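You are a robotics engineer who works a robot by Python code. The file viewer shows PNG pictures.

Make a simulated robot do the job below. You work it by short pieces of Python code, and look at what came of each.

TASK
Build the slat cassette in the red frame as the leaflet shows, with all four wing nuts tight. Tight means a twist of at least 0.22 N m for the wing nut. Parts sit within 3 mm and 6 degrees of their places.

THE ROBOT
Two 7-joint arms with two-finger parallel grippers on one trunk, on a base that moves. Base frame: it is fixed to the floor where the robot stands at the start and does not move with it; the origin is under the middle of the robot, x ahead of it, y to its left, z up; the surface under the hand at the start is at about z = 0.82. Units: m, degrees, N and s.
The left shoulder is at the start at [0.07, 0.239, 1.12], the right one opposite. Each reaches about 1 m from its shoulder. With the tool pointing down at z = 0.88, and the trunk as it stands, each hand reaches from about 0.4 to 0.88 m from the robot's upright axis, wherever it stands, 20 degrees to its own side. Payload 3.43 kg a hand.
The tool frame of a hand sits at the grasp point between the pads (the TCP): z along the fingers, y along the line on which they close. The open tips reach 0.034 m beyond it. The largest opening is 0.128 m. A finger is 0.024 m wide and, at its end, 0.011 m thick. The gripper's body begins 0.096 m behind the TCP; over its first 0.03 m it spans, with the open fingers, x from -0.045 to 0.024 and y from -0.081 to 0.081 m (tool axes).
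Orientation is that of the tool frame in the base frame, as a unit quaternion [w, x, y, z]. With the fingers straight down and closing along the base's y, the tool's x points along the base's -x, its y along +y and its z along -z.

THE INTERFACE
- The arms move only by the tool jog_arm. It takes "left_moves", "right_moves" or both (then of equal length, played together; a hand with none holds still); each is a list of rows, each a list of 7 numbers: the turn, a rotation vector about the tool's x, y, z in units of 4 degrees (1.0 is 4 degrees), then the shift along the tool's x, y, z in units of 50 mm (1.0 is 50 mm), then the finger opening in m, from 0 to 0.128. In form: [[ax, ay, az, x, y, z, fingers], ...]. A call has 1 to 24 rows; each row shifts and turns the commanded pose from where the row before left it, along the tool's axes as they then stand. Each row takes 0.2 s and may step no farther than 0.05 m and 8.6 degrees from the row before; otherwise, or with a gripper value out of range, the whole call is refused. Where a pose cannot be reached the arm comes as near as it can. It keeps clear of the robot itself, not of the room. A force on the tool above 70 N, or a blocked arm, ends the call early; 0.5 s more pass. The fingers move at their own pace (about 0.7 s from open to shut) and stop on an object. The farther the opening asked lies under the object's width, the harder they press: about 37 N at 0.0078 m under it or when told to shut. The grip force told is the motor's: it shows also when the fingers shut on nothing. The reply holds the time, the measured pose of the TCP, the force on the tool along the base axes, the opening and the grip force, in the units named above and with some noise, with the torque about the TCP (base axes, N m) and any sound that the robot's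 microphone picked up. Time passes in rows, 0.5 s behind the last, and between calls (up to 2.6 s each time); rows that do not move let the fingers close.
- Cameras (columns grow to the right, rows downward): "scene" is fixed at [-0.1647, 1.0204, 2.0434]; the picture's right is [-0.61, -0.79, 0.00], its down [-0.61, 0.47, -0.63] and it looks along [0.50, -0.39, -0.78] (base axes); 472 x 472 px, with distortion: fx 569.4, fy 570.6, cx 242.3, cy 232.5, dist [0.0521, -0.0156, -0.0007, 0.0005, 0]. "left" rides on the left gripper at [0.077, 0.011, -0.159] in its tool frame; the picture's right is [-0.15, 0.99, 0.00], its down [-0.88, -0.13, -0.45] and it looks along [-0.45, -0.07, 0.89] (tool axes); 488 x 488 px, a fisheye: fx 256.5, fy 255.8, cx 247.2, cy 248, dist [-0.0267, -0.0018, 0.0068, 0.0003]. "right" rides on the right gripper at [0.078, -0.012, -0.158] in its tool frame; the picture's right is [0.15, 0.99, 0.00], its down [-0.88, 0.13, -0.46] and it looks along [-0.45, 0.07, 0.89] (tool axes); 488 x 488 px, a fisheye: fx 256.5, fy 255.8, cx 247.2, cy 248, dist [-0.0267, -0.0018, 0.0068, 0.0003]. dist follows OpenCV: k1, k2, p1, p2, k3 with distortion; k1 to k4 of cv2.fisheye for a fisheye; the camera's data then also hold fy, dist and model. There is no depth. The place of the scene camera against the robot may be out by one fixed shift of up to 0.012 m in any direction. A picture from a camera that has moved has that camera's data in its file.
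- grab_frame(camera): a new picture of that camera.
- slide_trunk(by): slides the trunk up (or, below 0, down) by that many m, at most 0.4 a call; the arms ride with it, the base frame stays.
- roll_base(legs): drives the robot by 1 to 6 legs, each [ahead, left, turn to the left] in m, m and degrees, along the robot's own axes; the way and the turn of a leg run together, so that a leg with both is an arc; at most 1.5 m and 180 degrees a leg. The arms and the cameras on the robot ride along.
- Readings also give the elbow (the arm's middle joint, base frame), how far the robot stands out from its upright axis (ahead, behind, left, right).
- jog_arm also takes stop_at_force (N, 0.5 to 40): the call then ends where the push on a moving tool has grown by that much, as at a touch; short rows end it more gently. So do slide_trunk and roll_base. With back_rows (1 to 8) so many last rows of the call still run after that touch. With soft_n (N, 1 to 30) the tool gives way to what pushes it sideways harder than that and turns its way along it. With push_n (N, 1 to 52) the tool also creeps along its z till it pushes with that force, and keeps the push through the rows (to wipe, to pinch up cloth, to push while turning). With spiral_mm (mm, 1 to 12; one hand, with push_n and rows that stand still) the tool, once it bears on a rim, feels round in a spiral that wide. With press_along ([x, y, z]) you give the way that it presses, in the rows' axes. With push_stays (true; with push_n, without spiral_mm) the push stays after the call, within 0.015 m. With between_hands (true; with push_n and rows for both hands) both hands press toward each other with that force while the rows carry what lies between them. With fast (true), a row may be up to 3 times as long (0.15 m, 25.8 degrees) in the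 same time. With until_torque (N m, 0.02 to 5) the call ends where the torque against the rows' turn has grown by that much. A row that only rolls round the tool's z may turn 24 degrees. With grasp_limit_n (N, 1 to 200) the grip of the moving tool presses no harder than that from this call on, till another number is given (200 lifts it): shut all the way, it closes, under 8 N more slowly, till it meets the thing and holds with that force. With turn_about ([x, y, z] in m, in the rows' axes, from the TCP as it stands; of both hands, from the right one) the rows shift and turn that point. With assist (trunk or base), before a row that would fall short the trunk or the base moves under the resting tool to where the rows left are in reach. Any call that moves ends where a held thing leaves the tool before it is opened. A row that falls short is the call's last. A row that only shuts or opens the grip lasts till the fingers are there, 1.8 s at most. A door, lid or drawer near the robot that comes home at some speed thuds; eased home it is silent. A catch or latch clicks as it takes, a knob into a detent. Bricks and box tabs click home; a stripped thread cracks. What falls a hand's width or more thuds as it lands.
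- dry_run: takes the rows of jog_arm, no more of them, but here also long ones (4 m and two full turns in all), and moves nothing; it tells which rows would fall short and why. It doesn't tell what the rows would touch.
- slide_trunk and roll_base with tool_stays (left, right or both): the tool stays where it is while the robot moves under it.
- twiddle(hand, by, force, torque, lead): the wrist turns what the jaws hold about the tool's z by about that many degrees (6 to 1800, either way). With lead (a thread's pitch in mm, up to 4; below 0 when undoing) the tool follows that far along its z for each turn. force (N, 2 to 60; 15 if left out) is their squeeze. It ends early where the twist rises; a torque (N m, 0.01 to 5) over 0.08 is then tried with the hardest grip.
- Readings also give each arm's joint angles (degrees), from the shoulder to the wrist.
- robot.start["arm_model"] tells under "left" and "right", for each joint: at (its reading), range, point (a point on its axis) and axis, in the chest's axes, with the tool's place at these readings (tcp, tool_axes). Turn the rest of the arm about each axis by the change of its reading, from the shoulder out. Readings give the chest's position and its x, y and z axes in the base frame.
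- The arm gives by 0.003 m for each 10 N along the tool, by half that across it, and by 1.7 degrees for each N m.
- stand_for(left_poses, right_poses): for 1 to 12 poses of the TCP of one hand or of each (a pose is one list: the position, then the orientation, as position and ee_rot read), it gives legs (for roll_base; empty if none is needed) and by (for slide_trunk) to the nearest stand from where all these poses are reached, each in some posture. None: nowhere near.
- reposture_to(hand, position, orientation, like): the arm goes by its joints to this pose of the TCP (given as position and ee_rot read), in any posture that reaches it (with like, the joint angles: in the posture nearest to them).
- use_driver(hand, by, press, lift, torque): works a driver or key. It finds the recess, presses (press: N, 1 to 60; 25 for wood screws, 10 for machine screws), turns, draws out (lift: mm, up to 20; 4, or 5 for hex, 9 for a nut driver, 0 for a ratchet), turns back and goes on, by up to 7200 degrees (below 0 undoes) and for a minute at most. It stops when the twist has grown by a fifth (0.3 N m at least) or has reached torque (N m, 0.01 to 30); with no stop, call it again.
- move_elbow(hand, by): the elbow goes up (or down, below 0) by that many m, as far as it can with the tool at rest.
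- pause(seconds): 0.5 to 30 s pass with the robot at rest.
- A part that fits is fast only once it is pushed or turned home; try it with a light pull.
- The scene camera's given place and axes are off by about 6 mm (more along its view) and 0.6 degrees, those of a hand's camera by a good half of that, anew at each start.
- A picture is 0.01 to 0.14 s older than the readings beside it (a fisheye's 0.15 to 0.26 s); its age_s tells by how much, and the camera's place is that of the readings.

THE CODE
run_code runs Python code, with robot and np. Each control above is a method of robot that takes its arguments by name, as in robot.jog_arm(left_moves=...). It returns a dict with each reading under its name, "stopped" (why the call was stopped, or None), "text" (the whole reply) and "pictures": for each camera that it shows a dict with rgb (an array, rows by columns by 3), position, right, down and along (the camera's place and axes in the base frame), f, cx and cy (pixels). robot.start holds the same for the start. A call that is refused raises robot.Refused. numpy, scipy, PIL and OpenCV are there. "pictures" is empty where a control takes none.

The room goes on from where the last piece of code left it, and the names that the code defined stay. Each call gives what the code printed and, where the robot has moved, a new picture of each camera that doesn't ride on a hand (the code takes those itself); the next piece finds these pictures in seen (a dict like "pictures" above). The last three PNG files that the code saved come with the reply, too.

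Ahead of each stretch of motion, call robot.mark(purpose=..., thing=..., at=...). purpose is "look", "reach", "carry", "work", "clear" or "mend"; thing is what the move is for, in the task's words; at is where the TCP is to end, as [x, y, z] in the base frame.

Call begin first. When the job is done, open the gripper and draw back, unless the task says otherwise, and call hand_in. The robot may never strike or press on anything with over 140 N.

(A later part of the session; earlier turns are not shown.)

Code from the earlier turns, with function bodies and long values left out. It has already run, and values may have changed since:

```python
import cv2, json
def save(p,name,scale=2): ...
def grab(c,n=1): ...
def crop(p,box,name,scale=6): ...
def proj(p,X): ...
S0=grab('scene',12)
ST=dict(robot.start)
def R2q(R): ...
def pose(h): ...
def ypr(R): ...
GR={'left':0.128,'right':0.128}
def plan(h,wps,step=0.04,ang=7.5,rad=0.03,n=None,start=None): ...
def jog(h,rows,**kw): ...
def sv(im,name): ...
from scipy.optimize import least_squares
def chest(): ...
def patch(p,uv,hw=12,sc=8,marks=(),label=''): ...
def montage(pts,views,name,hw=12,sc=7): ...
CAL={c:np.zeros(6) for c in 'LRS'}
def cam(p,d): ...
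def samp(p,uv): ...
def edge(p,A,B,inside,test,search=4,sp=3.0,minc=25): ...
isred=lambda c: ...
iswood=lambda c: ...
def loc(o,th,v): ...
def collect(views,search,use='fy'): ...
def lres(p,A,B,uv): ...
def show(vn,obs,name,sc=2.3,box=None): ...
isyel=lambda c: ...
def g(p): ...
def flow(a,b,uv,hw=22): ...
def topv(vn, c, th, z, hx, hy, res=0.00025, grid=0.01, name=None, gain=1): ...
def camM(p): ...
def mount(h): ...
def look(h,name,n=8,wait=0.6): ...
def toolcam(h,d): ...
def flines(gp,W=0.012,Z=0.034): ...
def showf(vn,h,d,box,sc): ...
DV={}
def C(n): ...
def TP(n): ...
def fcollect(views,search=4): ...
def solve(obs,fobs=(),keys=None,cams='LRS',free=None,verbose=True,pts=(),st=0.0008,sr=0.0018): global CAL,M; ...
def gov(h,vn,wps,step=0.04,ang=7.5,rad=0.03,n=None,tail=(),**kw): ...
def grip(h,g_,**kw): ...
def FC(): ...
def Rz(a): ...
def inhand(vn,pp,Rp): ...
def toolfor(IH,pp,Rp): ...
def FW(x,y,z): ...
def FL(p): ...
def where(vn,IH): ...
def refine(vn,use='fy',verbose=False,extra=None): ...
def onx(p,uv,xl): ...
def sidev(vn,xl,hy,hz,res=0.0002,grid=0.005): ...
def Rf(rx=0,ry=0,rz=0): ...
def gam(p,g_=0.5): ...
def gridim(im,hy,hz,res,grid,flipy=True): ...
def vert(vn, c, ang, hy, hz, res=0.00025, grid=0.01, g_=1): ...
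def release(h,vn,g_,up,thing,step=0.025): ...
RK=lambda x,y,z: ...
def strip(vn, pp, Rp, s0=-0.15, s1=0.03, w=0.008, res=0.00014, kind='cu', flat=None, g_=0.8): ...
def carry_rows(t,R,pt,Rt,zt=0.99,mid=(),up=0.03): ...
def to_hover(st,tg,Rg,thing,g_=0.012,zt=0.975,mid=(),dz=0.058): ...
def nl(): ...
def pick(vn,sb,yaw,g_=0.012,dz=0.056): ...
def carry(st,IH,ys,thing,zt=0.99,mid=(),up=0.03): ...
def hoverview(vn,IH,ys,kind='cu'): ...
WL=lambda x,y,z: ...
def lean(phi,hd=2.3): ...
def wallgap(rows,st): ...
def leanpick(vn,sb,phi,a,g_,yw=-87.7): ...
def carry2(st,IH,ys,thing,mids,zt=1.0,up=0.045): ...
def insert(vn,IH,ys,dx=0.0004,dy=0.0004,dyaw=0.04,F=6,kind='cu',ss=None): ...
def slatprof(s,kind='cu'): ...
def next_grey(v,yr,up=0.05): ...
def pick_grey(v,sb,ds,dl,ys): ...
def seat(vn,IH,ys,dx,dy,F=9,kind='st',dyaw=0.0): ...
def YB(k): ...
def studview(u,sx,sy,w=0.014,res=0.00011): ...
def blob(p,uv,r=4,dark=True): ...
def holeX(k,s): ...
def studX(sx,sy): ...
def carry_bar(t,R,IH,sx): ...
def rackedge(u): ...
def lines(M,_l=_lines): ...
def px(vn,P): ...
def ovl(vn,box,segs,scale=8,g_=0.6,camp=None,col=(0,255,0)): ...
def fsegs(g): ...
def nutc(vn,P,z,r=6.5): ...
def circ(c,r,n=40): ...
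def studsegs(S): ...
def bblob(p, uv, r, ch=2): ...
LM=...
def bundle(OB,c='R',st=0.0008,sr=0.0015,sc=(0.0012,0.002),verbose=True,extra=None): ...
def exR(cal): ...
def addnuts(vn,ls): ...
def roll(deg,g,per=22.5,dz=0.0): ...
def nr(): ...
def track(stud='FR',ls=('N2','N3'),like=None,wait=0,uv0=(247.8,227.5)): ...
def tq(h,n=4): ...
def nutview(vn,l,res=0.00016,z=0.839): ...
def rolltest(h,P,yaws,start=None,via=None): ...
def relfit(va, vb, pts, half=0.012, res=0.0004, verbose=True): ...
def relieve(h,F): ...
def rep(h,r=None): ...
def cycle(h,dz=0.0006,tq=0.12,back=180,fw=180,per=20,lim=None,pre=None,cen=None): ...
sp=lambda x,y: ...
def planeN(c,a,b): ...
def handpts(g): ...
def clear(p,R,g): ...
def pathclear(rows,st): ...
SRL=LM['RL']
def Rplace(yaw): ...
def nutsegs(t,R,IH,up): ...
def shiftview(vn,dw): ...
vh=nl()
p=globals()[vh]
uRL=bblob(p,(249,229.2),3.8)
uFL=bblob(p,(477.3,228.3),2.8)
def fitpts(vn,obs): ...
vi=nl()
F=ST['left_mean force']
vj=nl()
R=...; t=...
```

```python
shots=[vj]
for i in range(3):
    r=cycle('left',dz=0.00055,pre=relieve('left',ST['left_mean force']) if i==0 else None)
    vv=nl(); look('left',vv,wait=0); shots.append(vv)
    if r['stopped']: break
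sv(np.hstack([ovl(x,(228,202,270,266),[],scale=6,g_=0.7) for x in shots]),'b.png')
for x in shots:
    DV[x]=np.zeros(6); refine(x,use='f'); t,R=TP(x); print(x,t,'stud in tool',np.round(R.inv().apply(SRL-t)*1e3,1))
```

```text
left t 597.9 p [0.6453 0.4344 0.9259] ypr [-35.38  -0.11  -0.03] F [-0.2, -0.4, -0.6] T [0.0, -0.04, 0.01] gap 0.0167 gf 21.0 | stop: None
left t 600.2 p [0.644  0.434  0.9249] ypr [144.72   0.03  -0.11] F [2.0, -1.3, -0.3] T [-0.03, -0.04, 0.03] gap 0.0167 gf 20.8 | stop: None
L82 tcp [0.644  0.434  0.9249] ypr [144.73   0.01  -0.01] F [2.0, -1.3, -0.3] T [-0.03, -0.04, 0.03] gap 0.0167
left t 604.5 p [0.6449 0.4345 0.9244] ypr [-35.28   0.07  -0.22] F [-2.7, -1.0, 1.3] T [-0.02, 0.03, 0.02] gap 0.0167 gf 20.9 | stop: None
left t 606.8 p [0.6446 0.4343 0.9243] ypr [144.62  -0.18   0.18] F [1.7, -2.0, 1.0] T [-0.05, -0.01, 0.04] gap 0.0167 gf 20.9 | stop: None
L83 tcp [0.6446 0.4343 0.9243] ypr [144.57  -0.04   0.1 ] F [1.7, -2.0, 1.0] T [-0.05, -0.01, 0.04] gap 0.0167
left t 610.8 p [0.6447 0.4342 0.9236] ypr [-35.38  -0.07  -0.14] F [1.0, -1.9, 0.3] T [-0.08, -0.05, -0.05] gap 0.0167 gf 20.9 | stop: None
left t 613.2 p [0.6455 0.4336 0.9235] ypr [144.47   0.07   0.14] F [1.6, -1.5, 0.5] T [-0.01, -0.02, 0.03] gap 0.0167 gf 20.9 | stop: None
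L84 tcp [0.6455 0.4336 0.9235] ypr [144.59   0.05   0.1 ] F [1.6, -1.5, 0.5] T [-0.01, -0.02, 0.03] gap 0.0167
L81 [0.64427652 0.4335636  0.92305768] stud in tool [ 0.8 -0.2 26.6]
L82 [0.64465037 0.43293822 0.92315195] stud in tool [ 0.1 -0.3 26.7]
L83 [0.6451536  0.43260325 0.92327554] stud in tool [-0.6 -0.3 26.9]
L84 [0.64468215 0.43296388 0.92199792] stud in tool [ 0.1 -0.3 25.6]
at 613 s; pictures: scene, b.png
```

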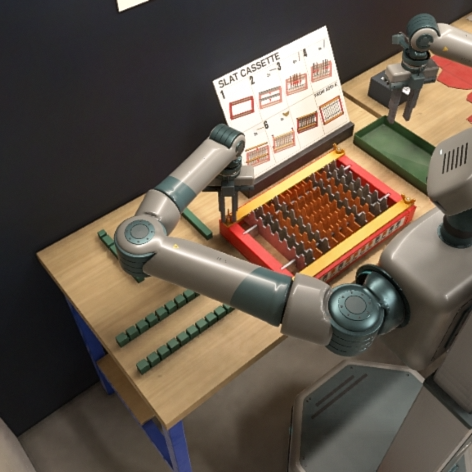

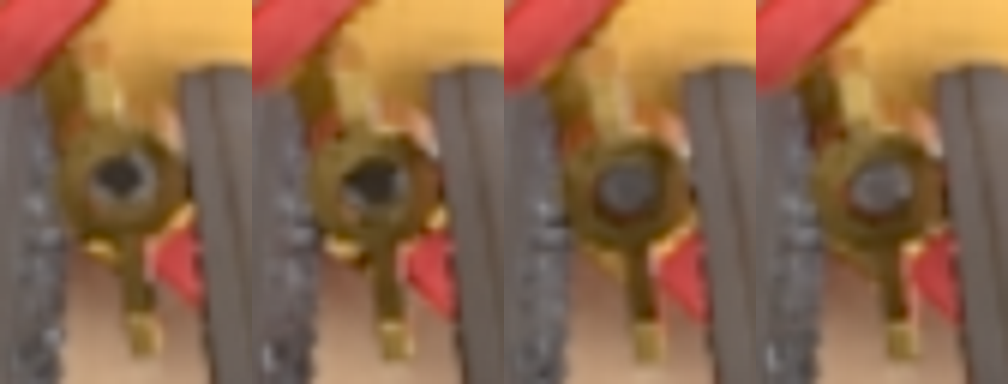

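```python
shots=[shots[-1]]
for i in range(5):
    r=cycle('left',dz=0.0004,per=18)
    vv=nl(); look('left',vv,wait=0); shots.append(vv)
    if r['stopped']: break
sv(np.hstack([ovl(x,(228,202,270,266),[],scale=5,g_=0.7) for x in shots]),'b.png')
```

```text
left t 617.2 p [0.6453 0.4337 0.9232] ypr [-35.53  -0.15  -0.29] F [-1.1, 0.0, 0.7] T [-0.01, -0.02, 0.06] gap 0.0167 gf 20.8 | stop: None
left t 619.8 p [0.6435 0.4341 0.9225] ypr [144.62  -0.03   0.11] F [1.4, -2.2, -0.9] T [-0.09, -0.02, 0.01] gap 0.0167 gf 21.5 | stop: None
L85 tcp [0.6435 0.4341 0.9225] ypr [144.53   0.07   0.14] F [1.4, -2.2, -0.9] T [-0.09, -0.02, 0.01] gap 0.0167
left t 623.8 p [0.6441 0.4349 0.9228] ypr [-35.53  -0.04  -0.25] F [-0.5, -0.3, 2.3] T [0.01, -0.03, -0.02] gap 0.0167 gf 20.9 | stop: None
left t 626.4 p [0.645  0.4337 0.9233] ypr [144.83   0.22   0.07] F [1.5, -1.2, -0.2] T [-0.03, -0.07, 0.03] gap 0.0167 gf 20.2 | stop: None
L86 tcp [0.645  0.4337 0.9233] ypr [144.82   0.17   0.19] F [1.5, -1.2, -0.2] T [-0.03, -0.07, 0.03] gap 0.0167
left t 630.6 p [0.6438 0.4352 0.9232] ypr [-35.17  -0.04  -0.25] F [-1.7, -0.6, 2.1] T [0.0, 0.0, 0.0] gap 0.0167 gf 20.7 | stop: None
left t 633.2 p [0.6439 0.4341 0.9217] ypr [144.62   0.11   0.03] F [1.8, -1.3, 0.1] T [-0.04, -0.05, 0.02] gap 0.017 gf 21.1 | stop: None
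L87 tcp [0.6439 0.4341 0.9217] ypr [144.63   0.07   0.06] F [1.8, -1.3, 0.1] T [-0.04, -0.05, 0.02] gap 0.017
left t 637.2 p [0.6439 0.4339 0.9224] ypr [-35.28  -0.14   0.07] F [-0.6, -0.2, 0.4] T [0.0, -0.02, 0.01] gap 0.0171 gf 21.0 | stop: None
left t 638.8 p [0.6442 0.4338 0.9225] ypr [-106.42   -0.14   -0.18] F [-0.3, 0.2, -0.7] T [-0.01, 0.0, -0.07] gap 0.0169 gf 20.8 | stop: stopped in row 6 (left hand): the torque grew by the amount asked; the commanded pose is now the measured one
L88 tcp [0.6442 0.4338 0.9225] ypr [-106.34   -0.17   -0.25] F [-0.3, 0.2, -0.7] T [-0.01, 0.0, -0.07] gap 0.0169
at 639 s; pictures: scene, b.png
```

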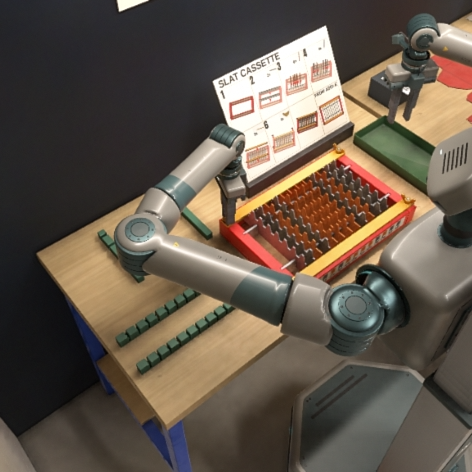

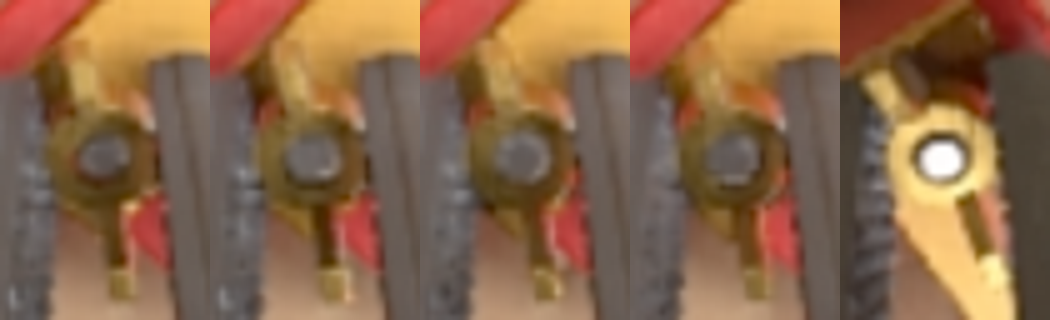

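```python
y0=ypr(pose('left')[1])[0]
r=jog('left',roll(34,0,per=2),until_torque=0.45)
print('turned',(y0-ypr(pose('left')[1])[0])%360)
if r['stopped']:
    r=jog('left',roll(1.3,0,per=0.65)); T1=tq('left',1)
vv=nl(); look('left',vv,wait=0)
sv(np.hstack([ovl(x,(210,190,290,275),[],scale=7,g_=0.8) for x in (shots[-1],vv)]),'b.png')
```

```text
left t 644.3 p [0.6442 0.4336 0.9225] ypr [-132.46    0.07   -0.41] F [-0.9, -0.1, 0.1] T [-0.05, 0.01, 0.14] gap 0.017 gf 21.4 | stop: stopped in row 15 (left hand): the torque grew by the amount asked; the commanded pose is now the measured one
turned 26.040000000000006
left t 645.1 p [0.6442 0.4336 0.9224] ypr [-132.87   -0.03   -0.36] F [-1.9, 0.7, 0.7] T [-0.01, 0.0, 0.38] gap 0.017 gf 21.9 | stop: None
  torque [ 0.12 -0.01  0.28] [0.28] F [-1.2  0.8 -0.1] yaw -133.08 gap 0.017
L89 tcp [0.6442 0.4336 0.9224] ypr [-133.16    0.03   -0.47] F [-0.7, -0.1, -0.3] T [0.12, -0.01, 0.28] gap 0.017
at 646 s; pictures: scene, b.png
```

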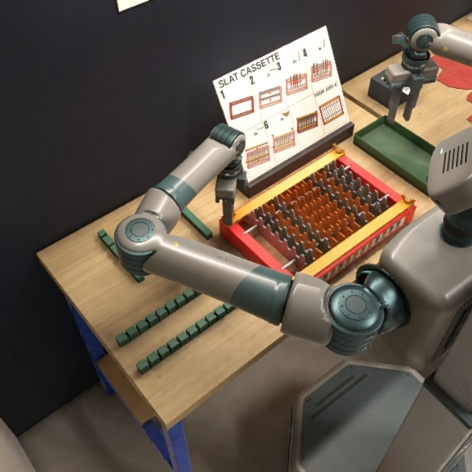

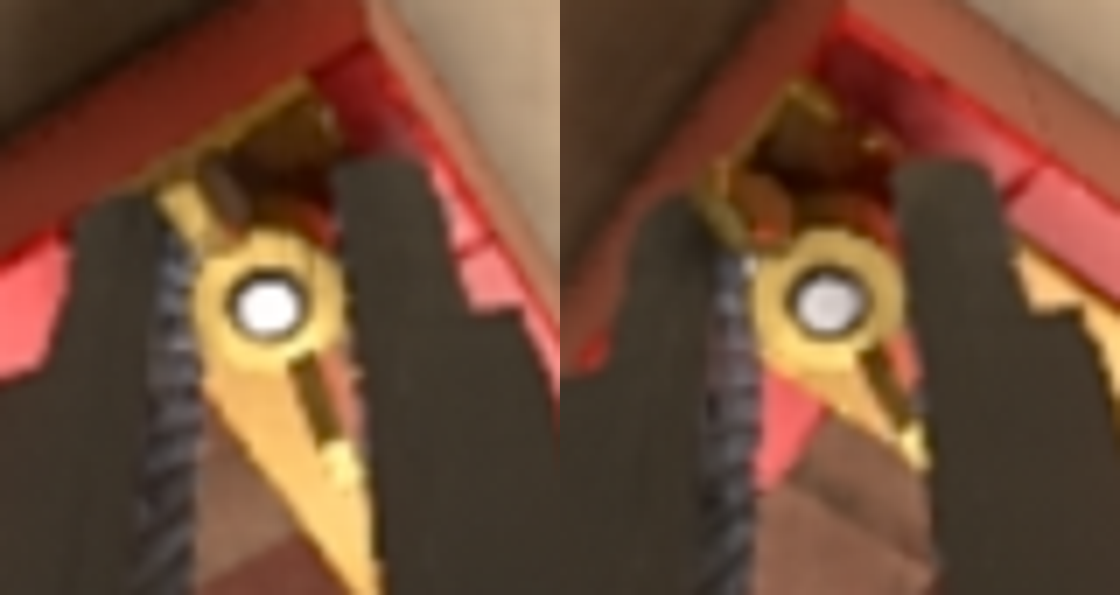

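```python
t=np.array([SRL[0],SRL[1],0.9215]); p,R=pose('left')
endL=np.array([0.60,0.56,1.06])
robot.mark(purpose='clear',thing='wing nut',at=[0.60,0.56,1.06])
GR['left']=0.04
a=t+[0,0,0.026]
rows=[[0,0,0,0,0,0,0.04]]+plan('left',[(a,R,0.04)],step=0.015,start=(t,R))
rows+=plan('left',[(t+[0,0,0.07],R,0.05),(endL,R,0.09)],step=0.04,rad=0.035,start=(a,R))
print(robot.dry_run(left_moves=rows)['text'])
jog('left',rows,grasp_limit_n=200)
vz=nl(); look('left',vz,n=16); save(globals()[vz],'a.png')
vr=nr(); look('right',vr,n=16,wait=0); save(globals()[vr],'b.png')
S11=grab('scene',16); crop(S11,(195,120,435,320),'c.png',4)
```

```text
every row is in reach
left t 648.2 p [0.6015 0.5598 1.0612] ypr [-133.69    0.03   -0.51] F [-0.3, -0.2, -0.6] T [0.02, -0.01, 0.01] gap 0.0903 gf 0.0 | stop: None
L90 tcp [0.6009 0.5629 1.0616] ypr [-133.69    0.03   -0.32] F [0.1, -1.0, 0.7] T [0.03, -0.02, 0.03] gap 0.0903
R68 tcp [ 0.5785 -0.1181  1.03  ] ypr [157.04  -0.26  -0.14] F [-0.6, 0.3, -0.6] T [0.0, 0.03, -0.01] gap 0.0365
at 649 s; pictures: scene, a.png, b.png, c.png
```

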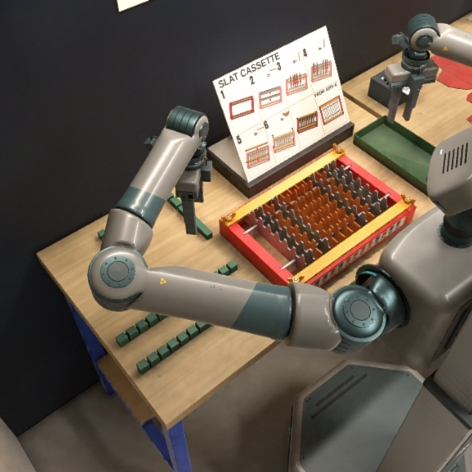

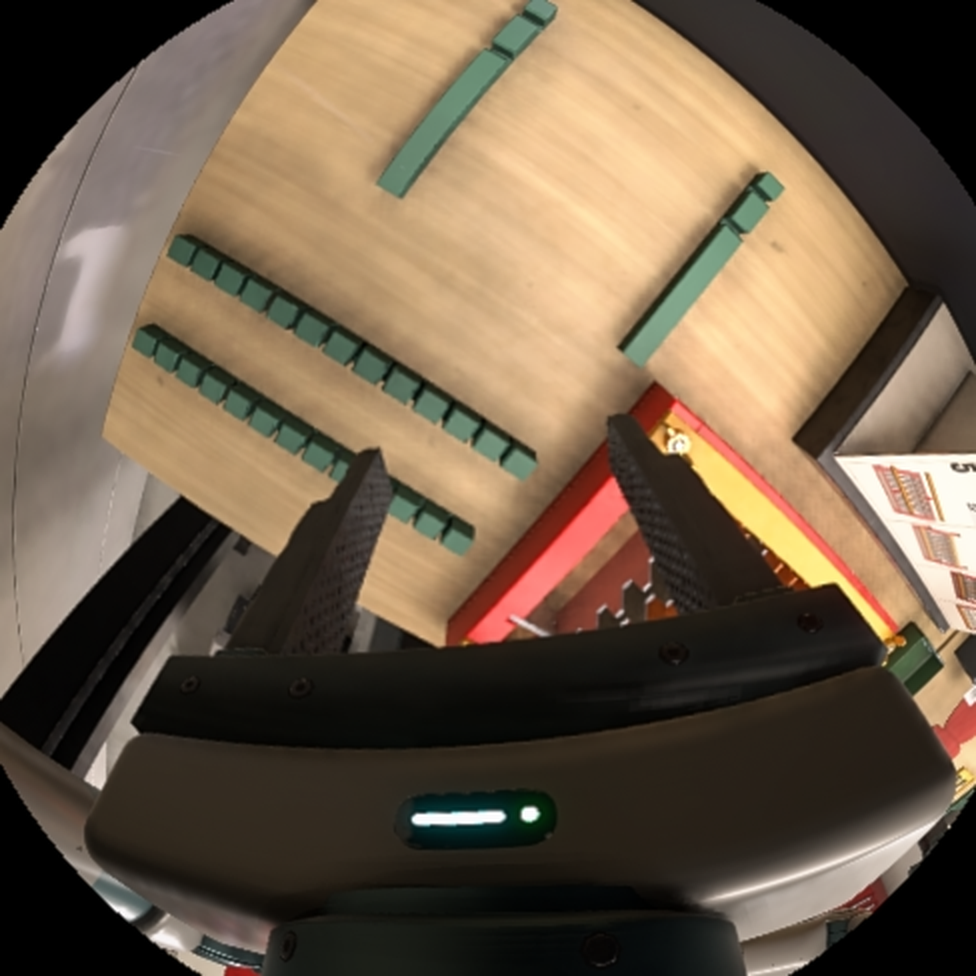

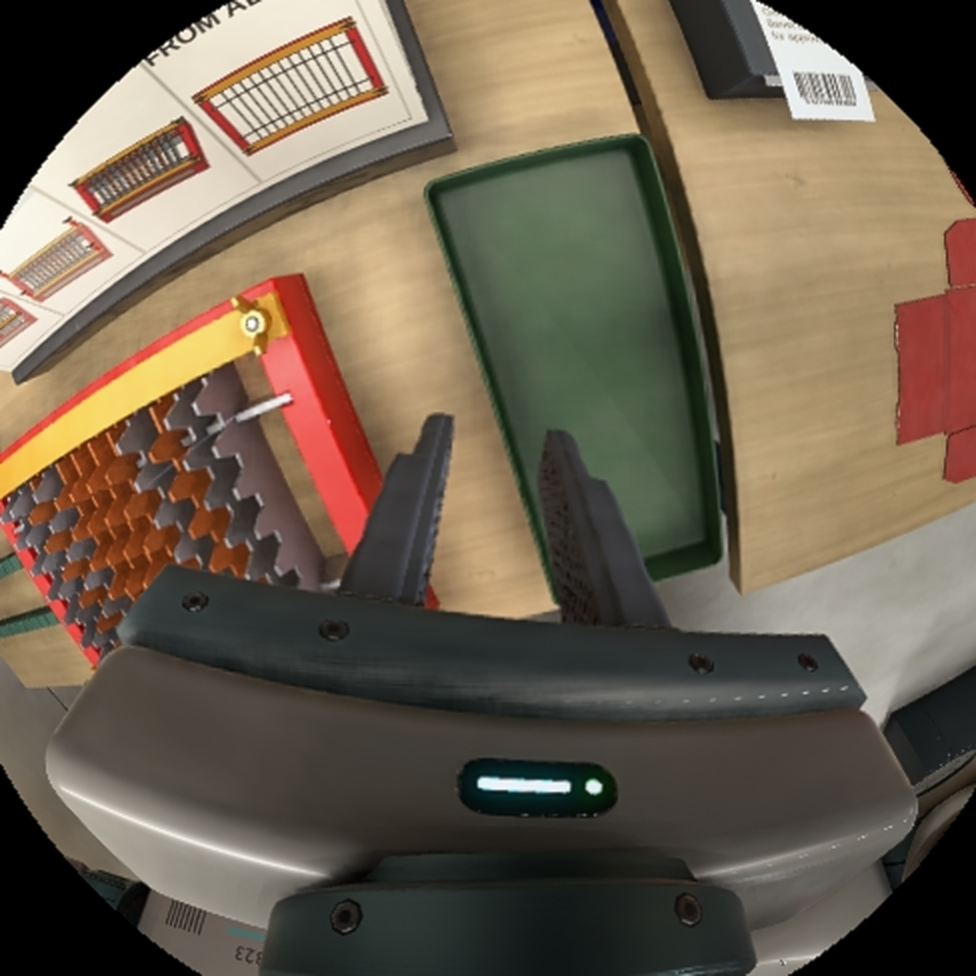

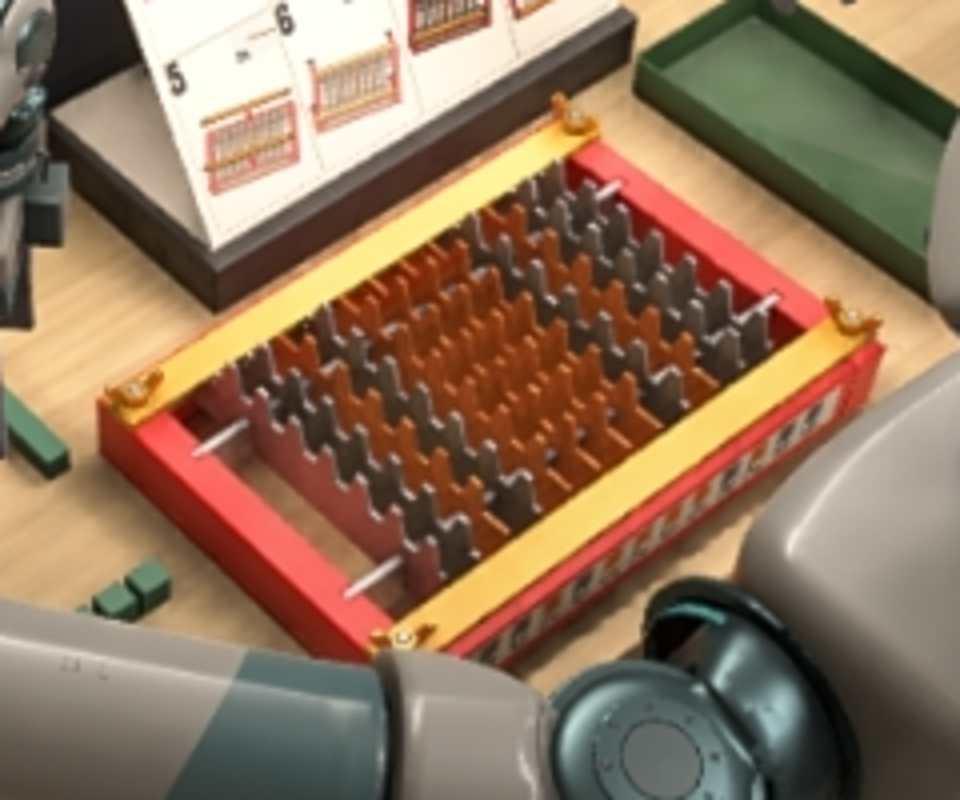

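```python
for x in(vz,vr,'S11'): DV[x]=np.zeros(6)
def nv(vn,l,ang):
    c=LM[l]; im=topv(vn,(0,0),0,0.9035,(c[0]-0.03,c[0]+0.03),(c[1]-0.03,c[1]+0.03),res=0.00024,grid=0)[:249,:249].copy()
    d=np.array([-np.sin(np.radians(ang)),-np.cos(np.radians(ang))])*100
    cv2.line(im,tuple(np.round(125-d).astype(int)),tuple(np.round(125+d).astype(int)),(0,255,255),1); cv2.putText(im,l+' '+vn,(4,14),0,0.45,(255,255,255),1); return im
ang={'FR':17.6,'FL':66,'RR':6,'RL':76}
top=np.hstack([nv('R52','FR',ang['FR']),nv('L79','FL',ang['FL']),nv(vr,'RR',ang['RR']),nv(vz,'RL',ang['RL'])])
bot=np.hstack([nv('S11',l,ang[l]) for l in('FR','FL','RR','RL')])
sv(np.vstack([top,bot]),'a.png')
sv(np.hstack([S0['rgb'],S11['rgb']]),'b.png')
print(ST['left_finger_gap'],ST['right_finger_gap'],ST['left_force'],ST['right_force'])
```

```text
0.0903 0.0365 [0.1, -1.0, 0.7] [-0.6, 0.3, -0.6]
at 649 s; pictures: a.png, b.png
```

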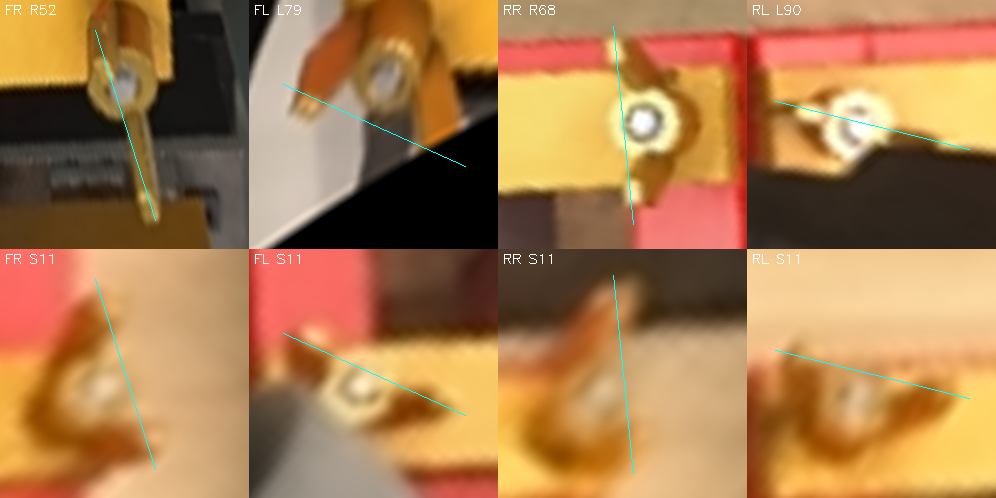

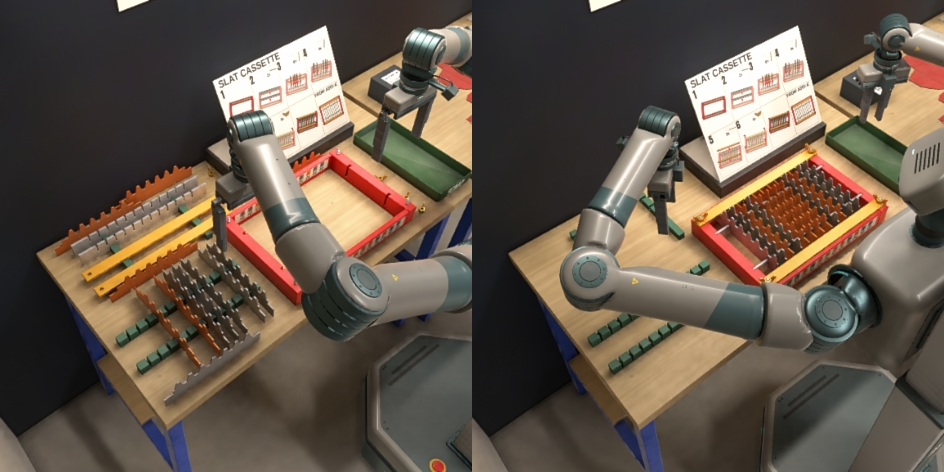

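Request:
hand_in()

```text
Handed in.
```

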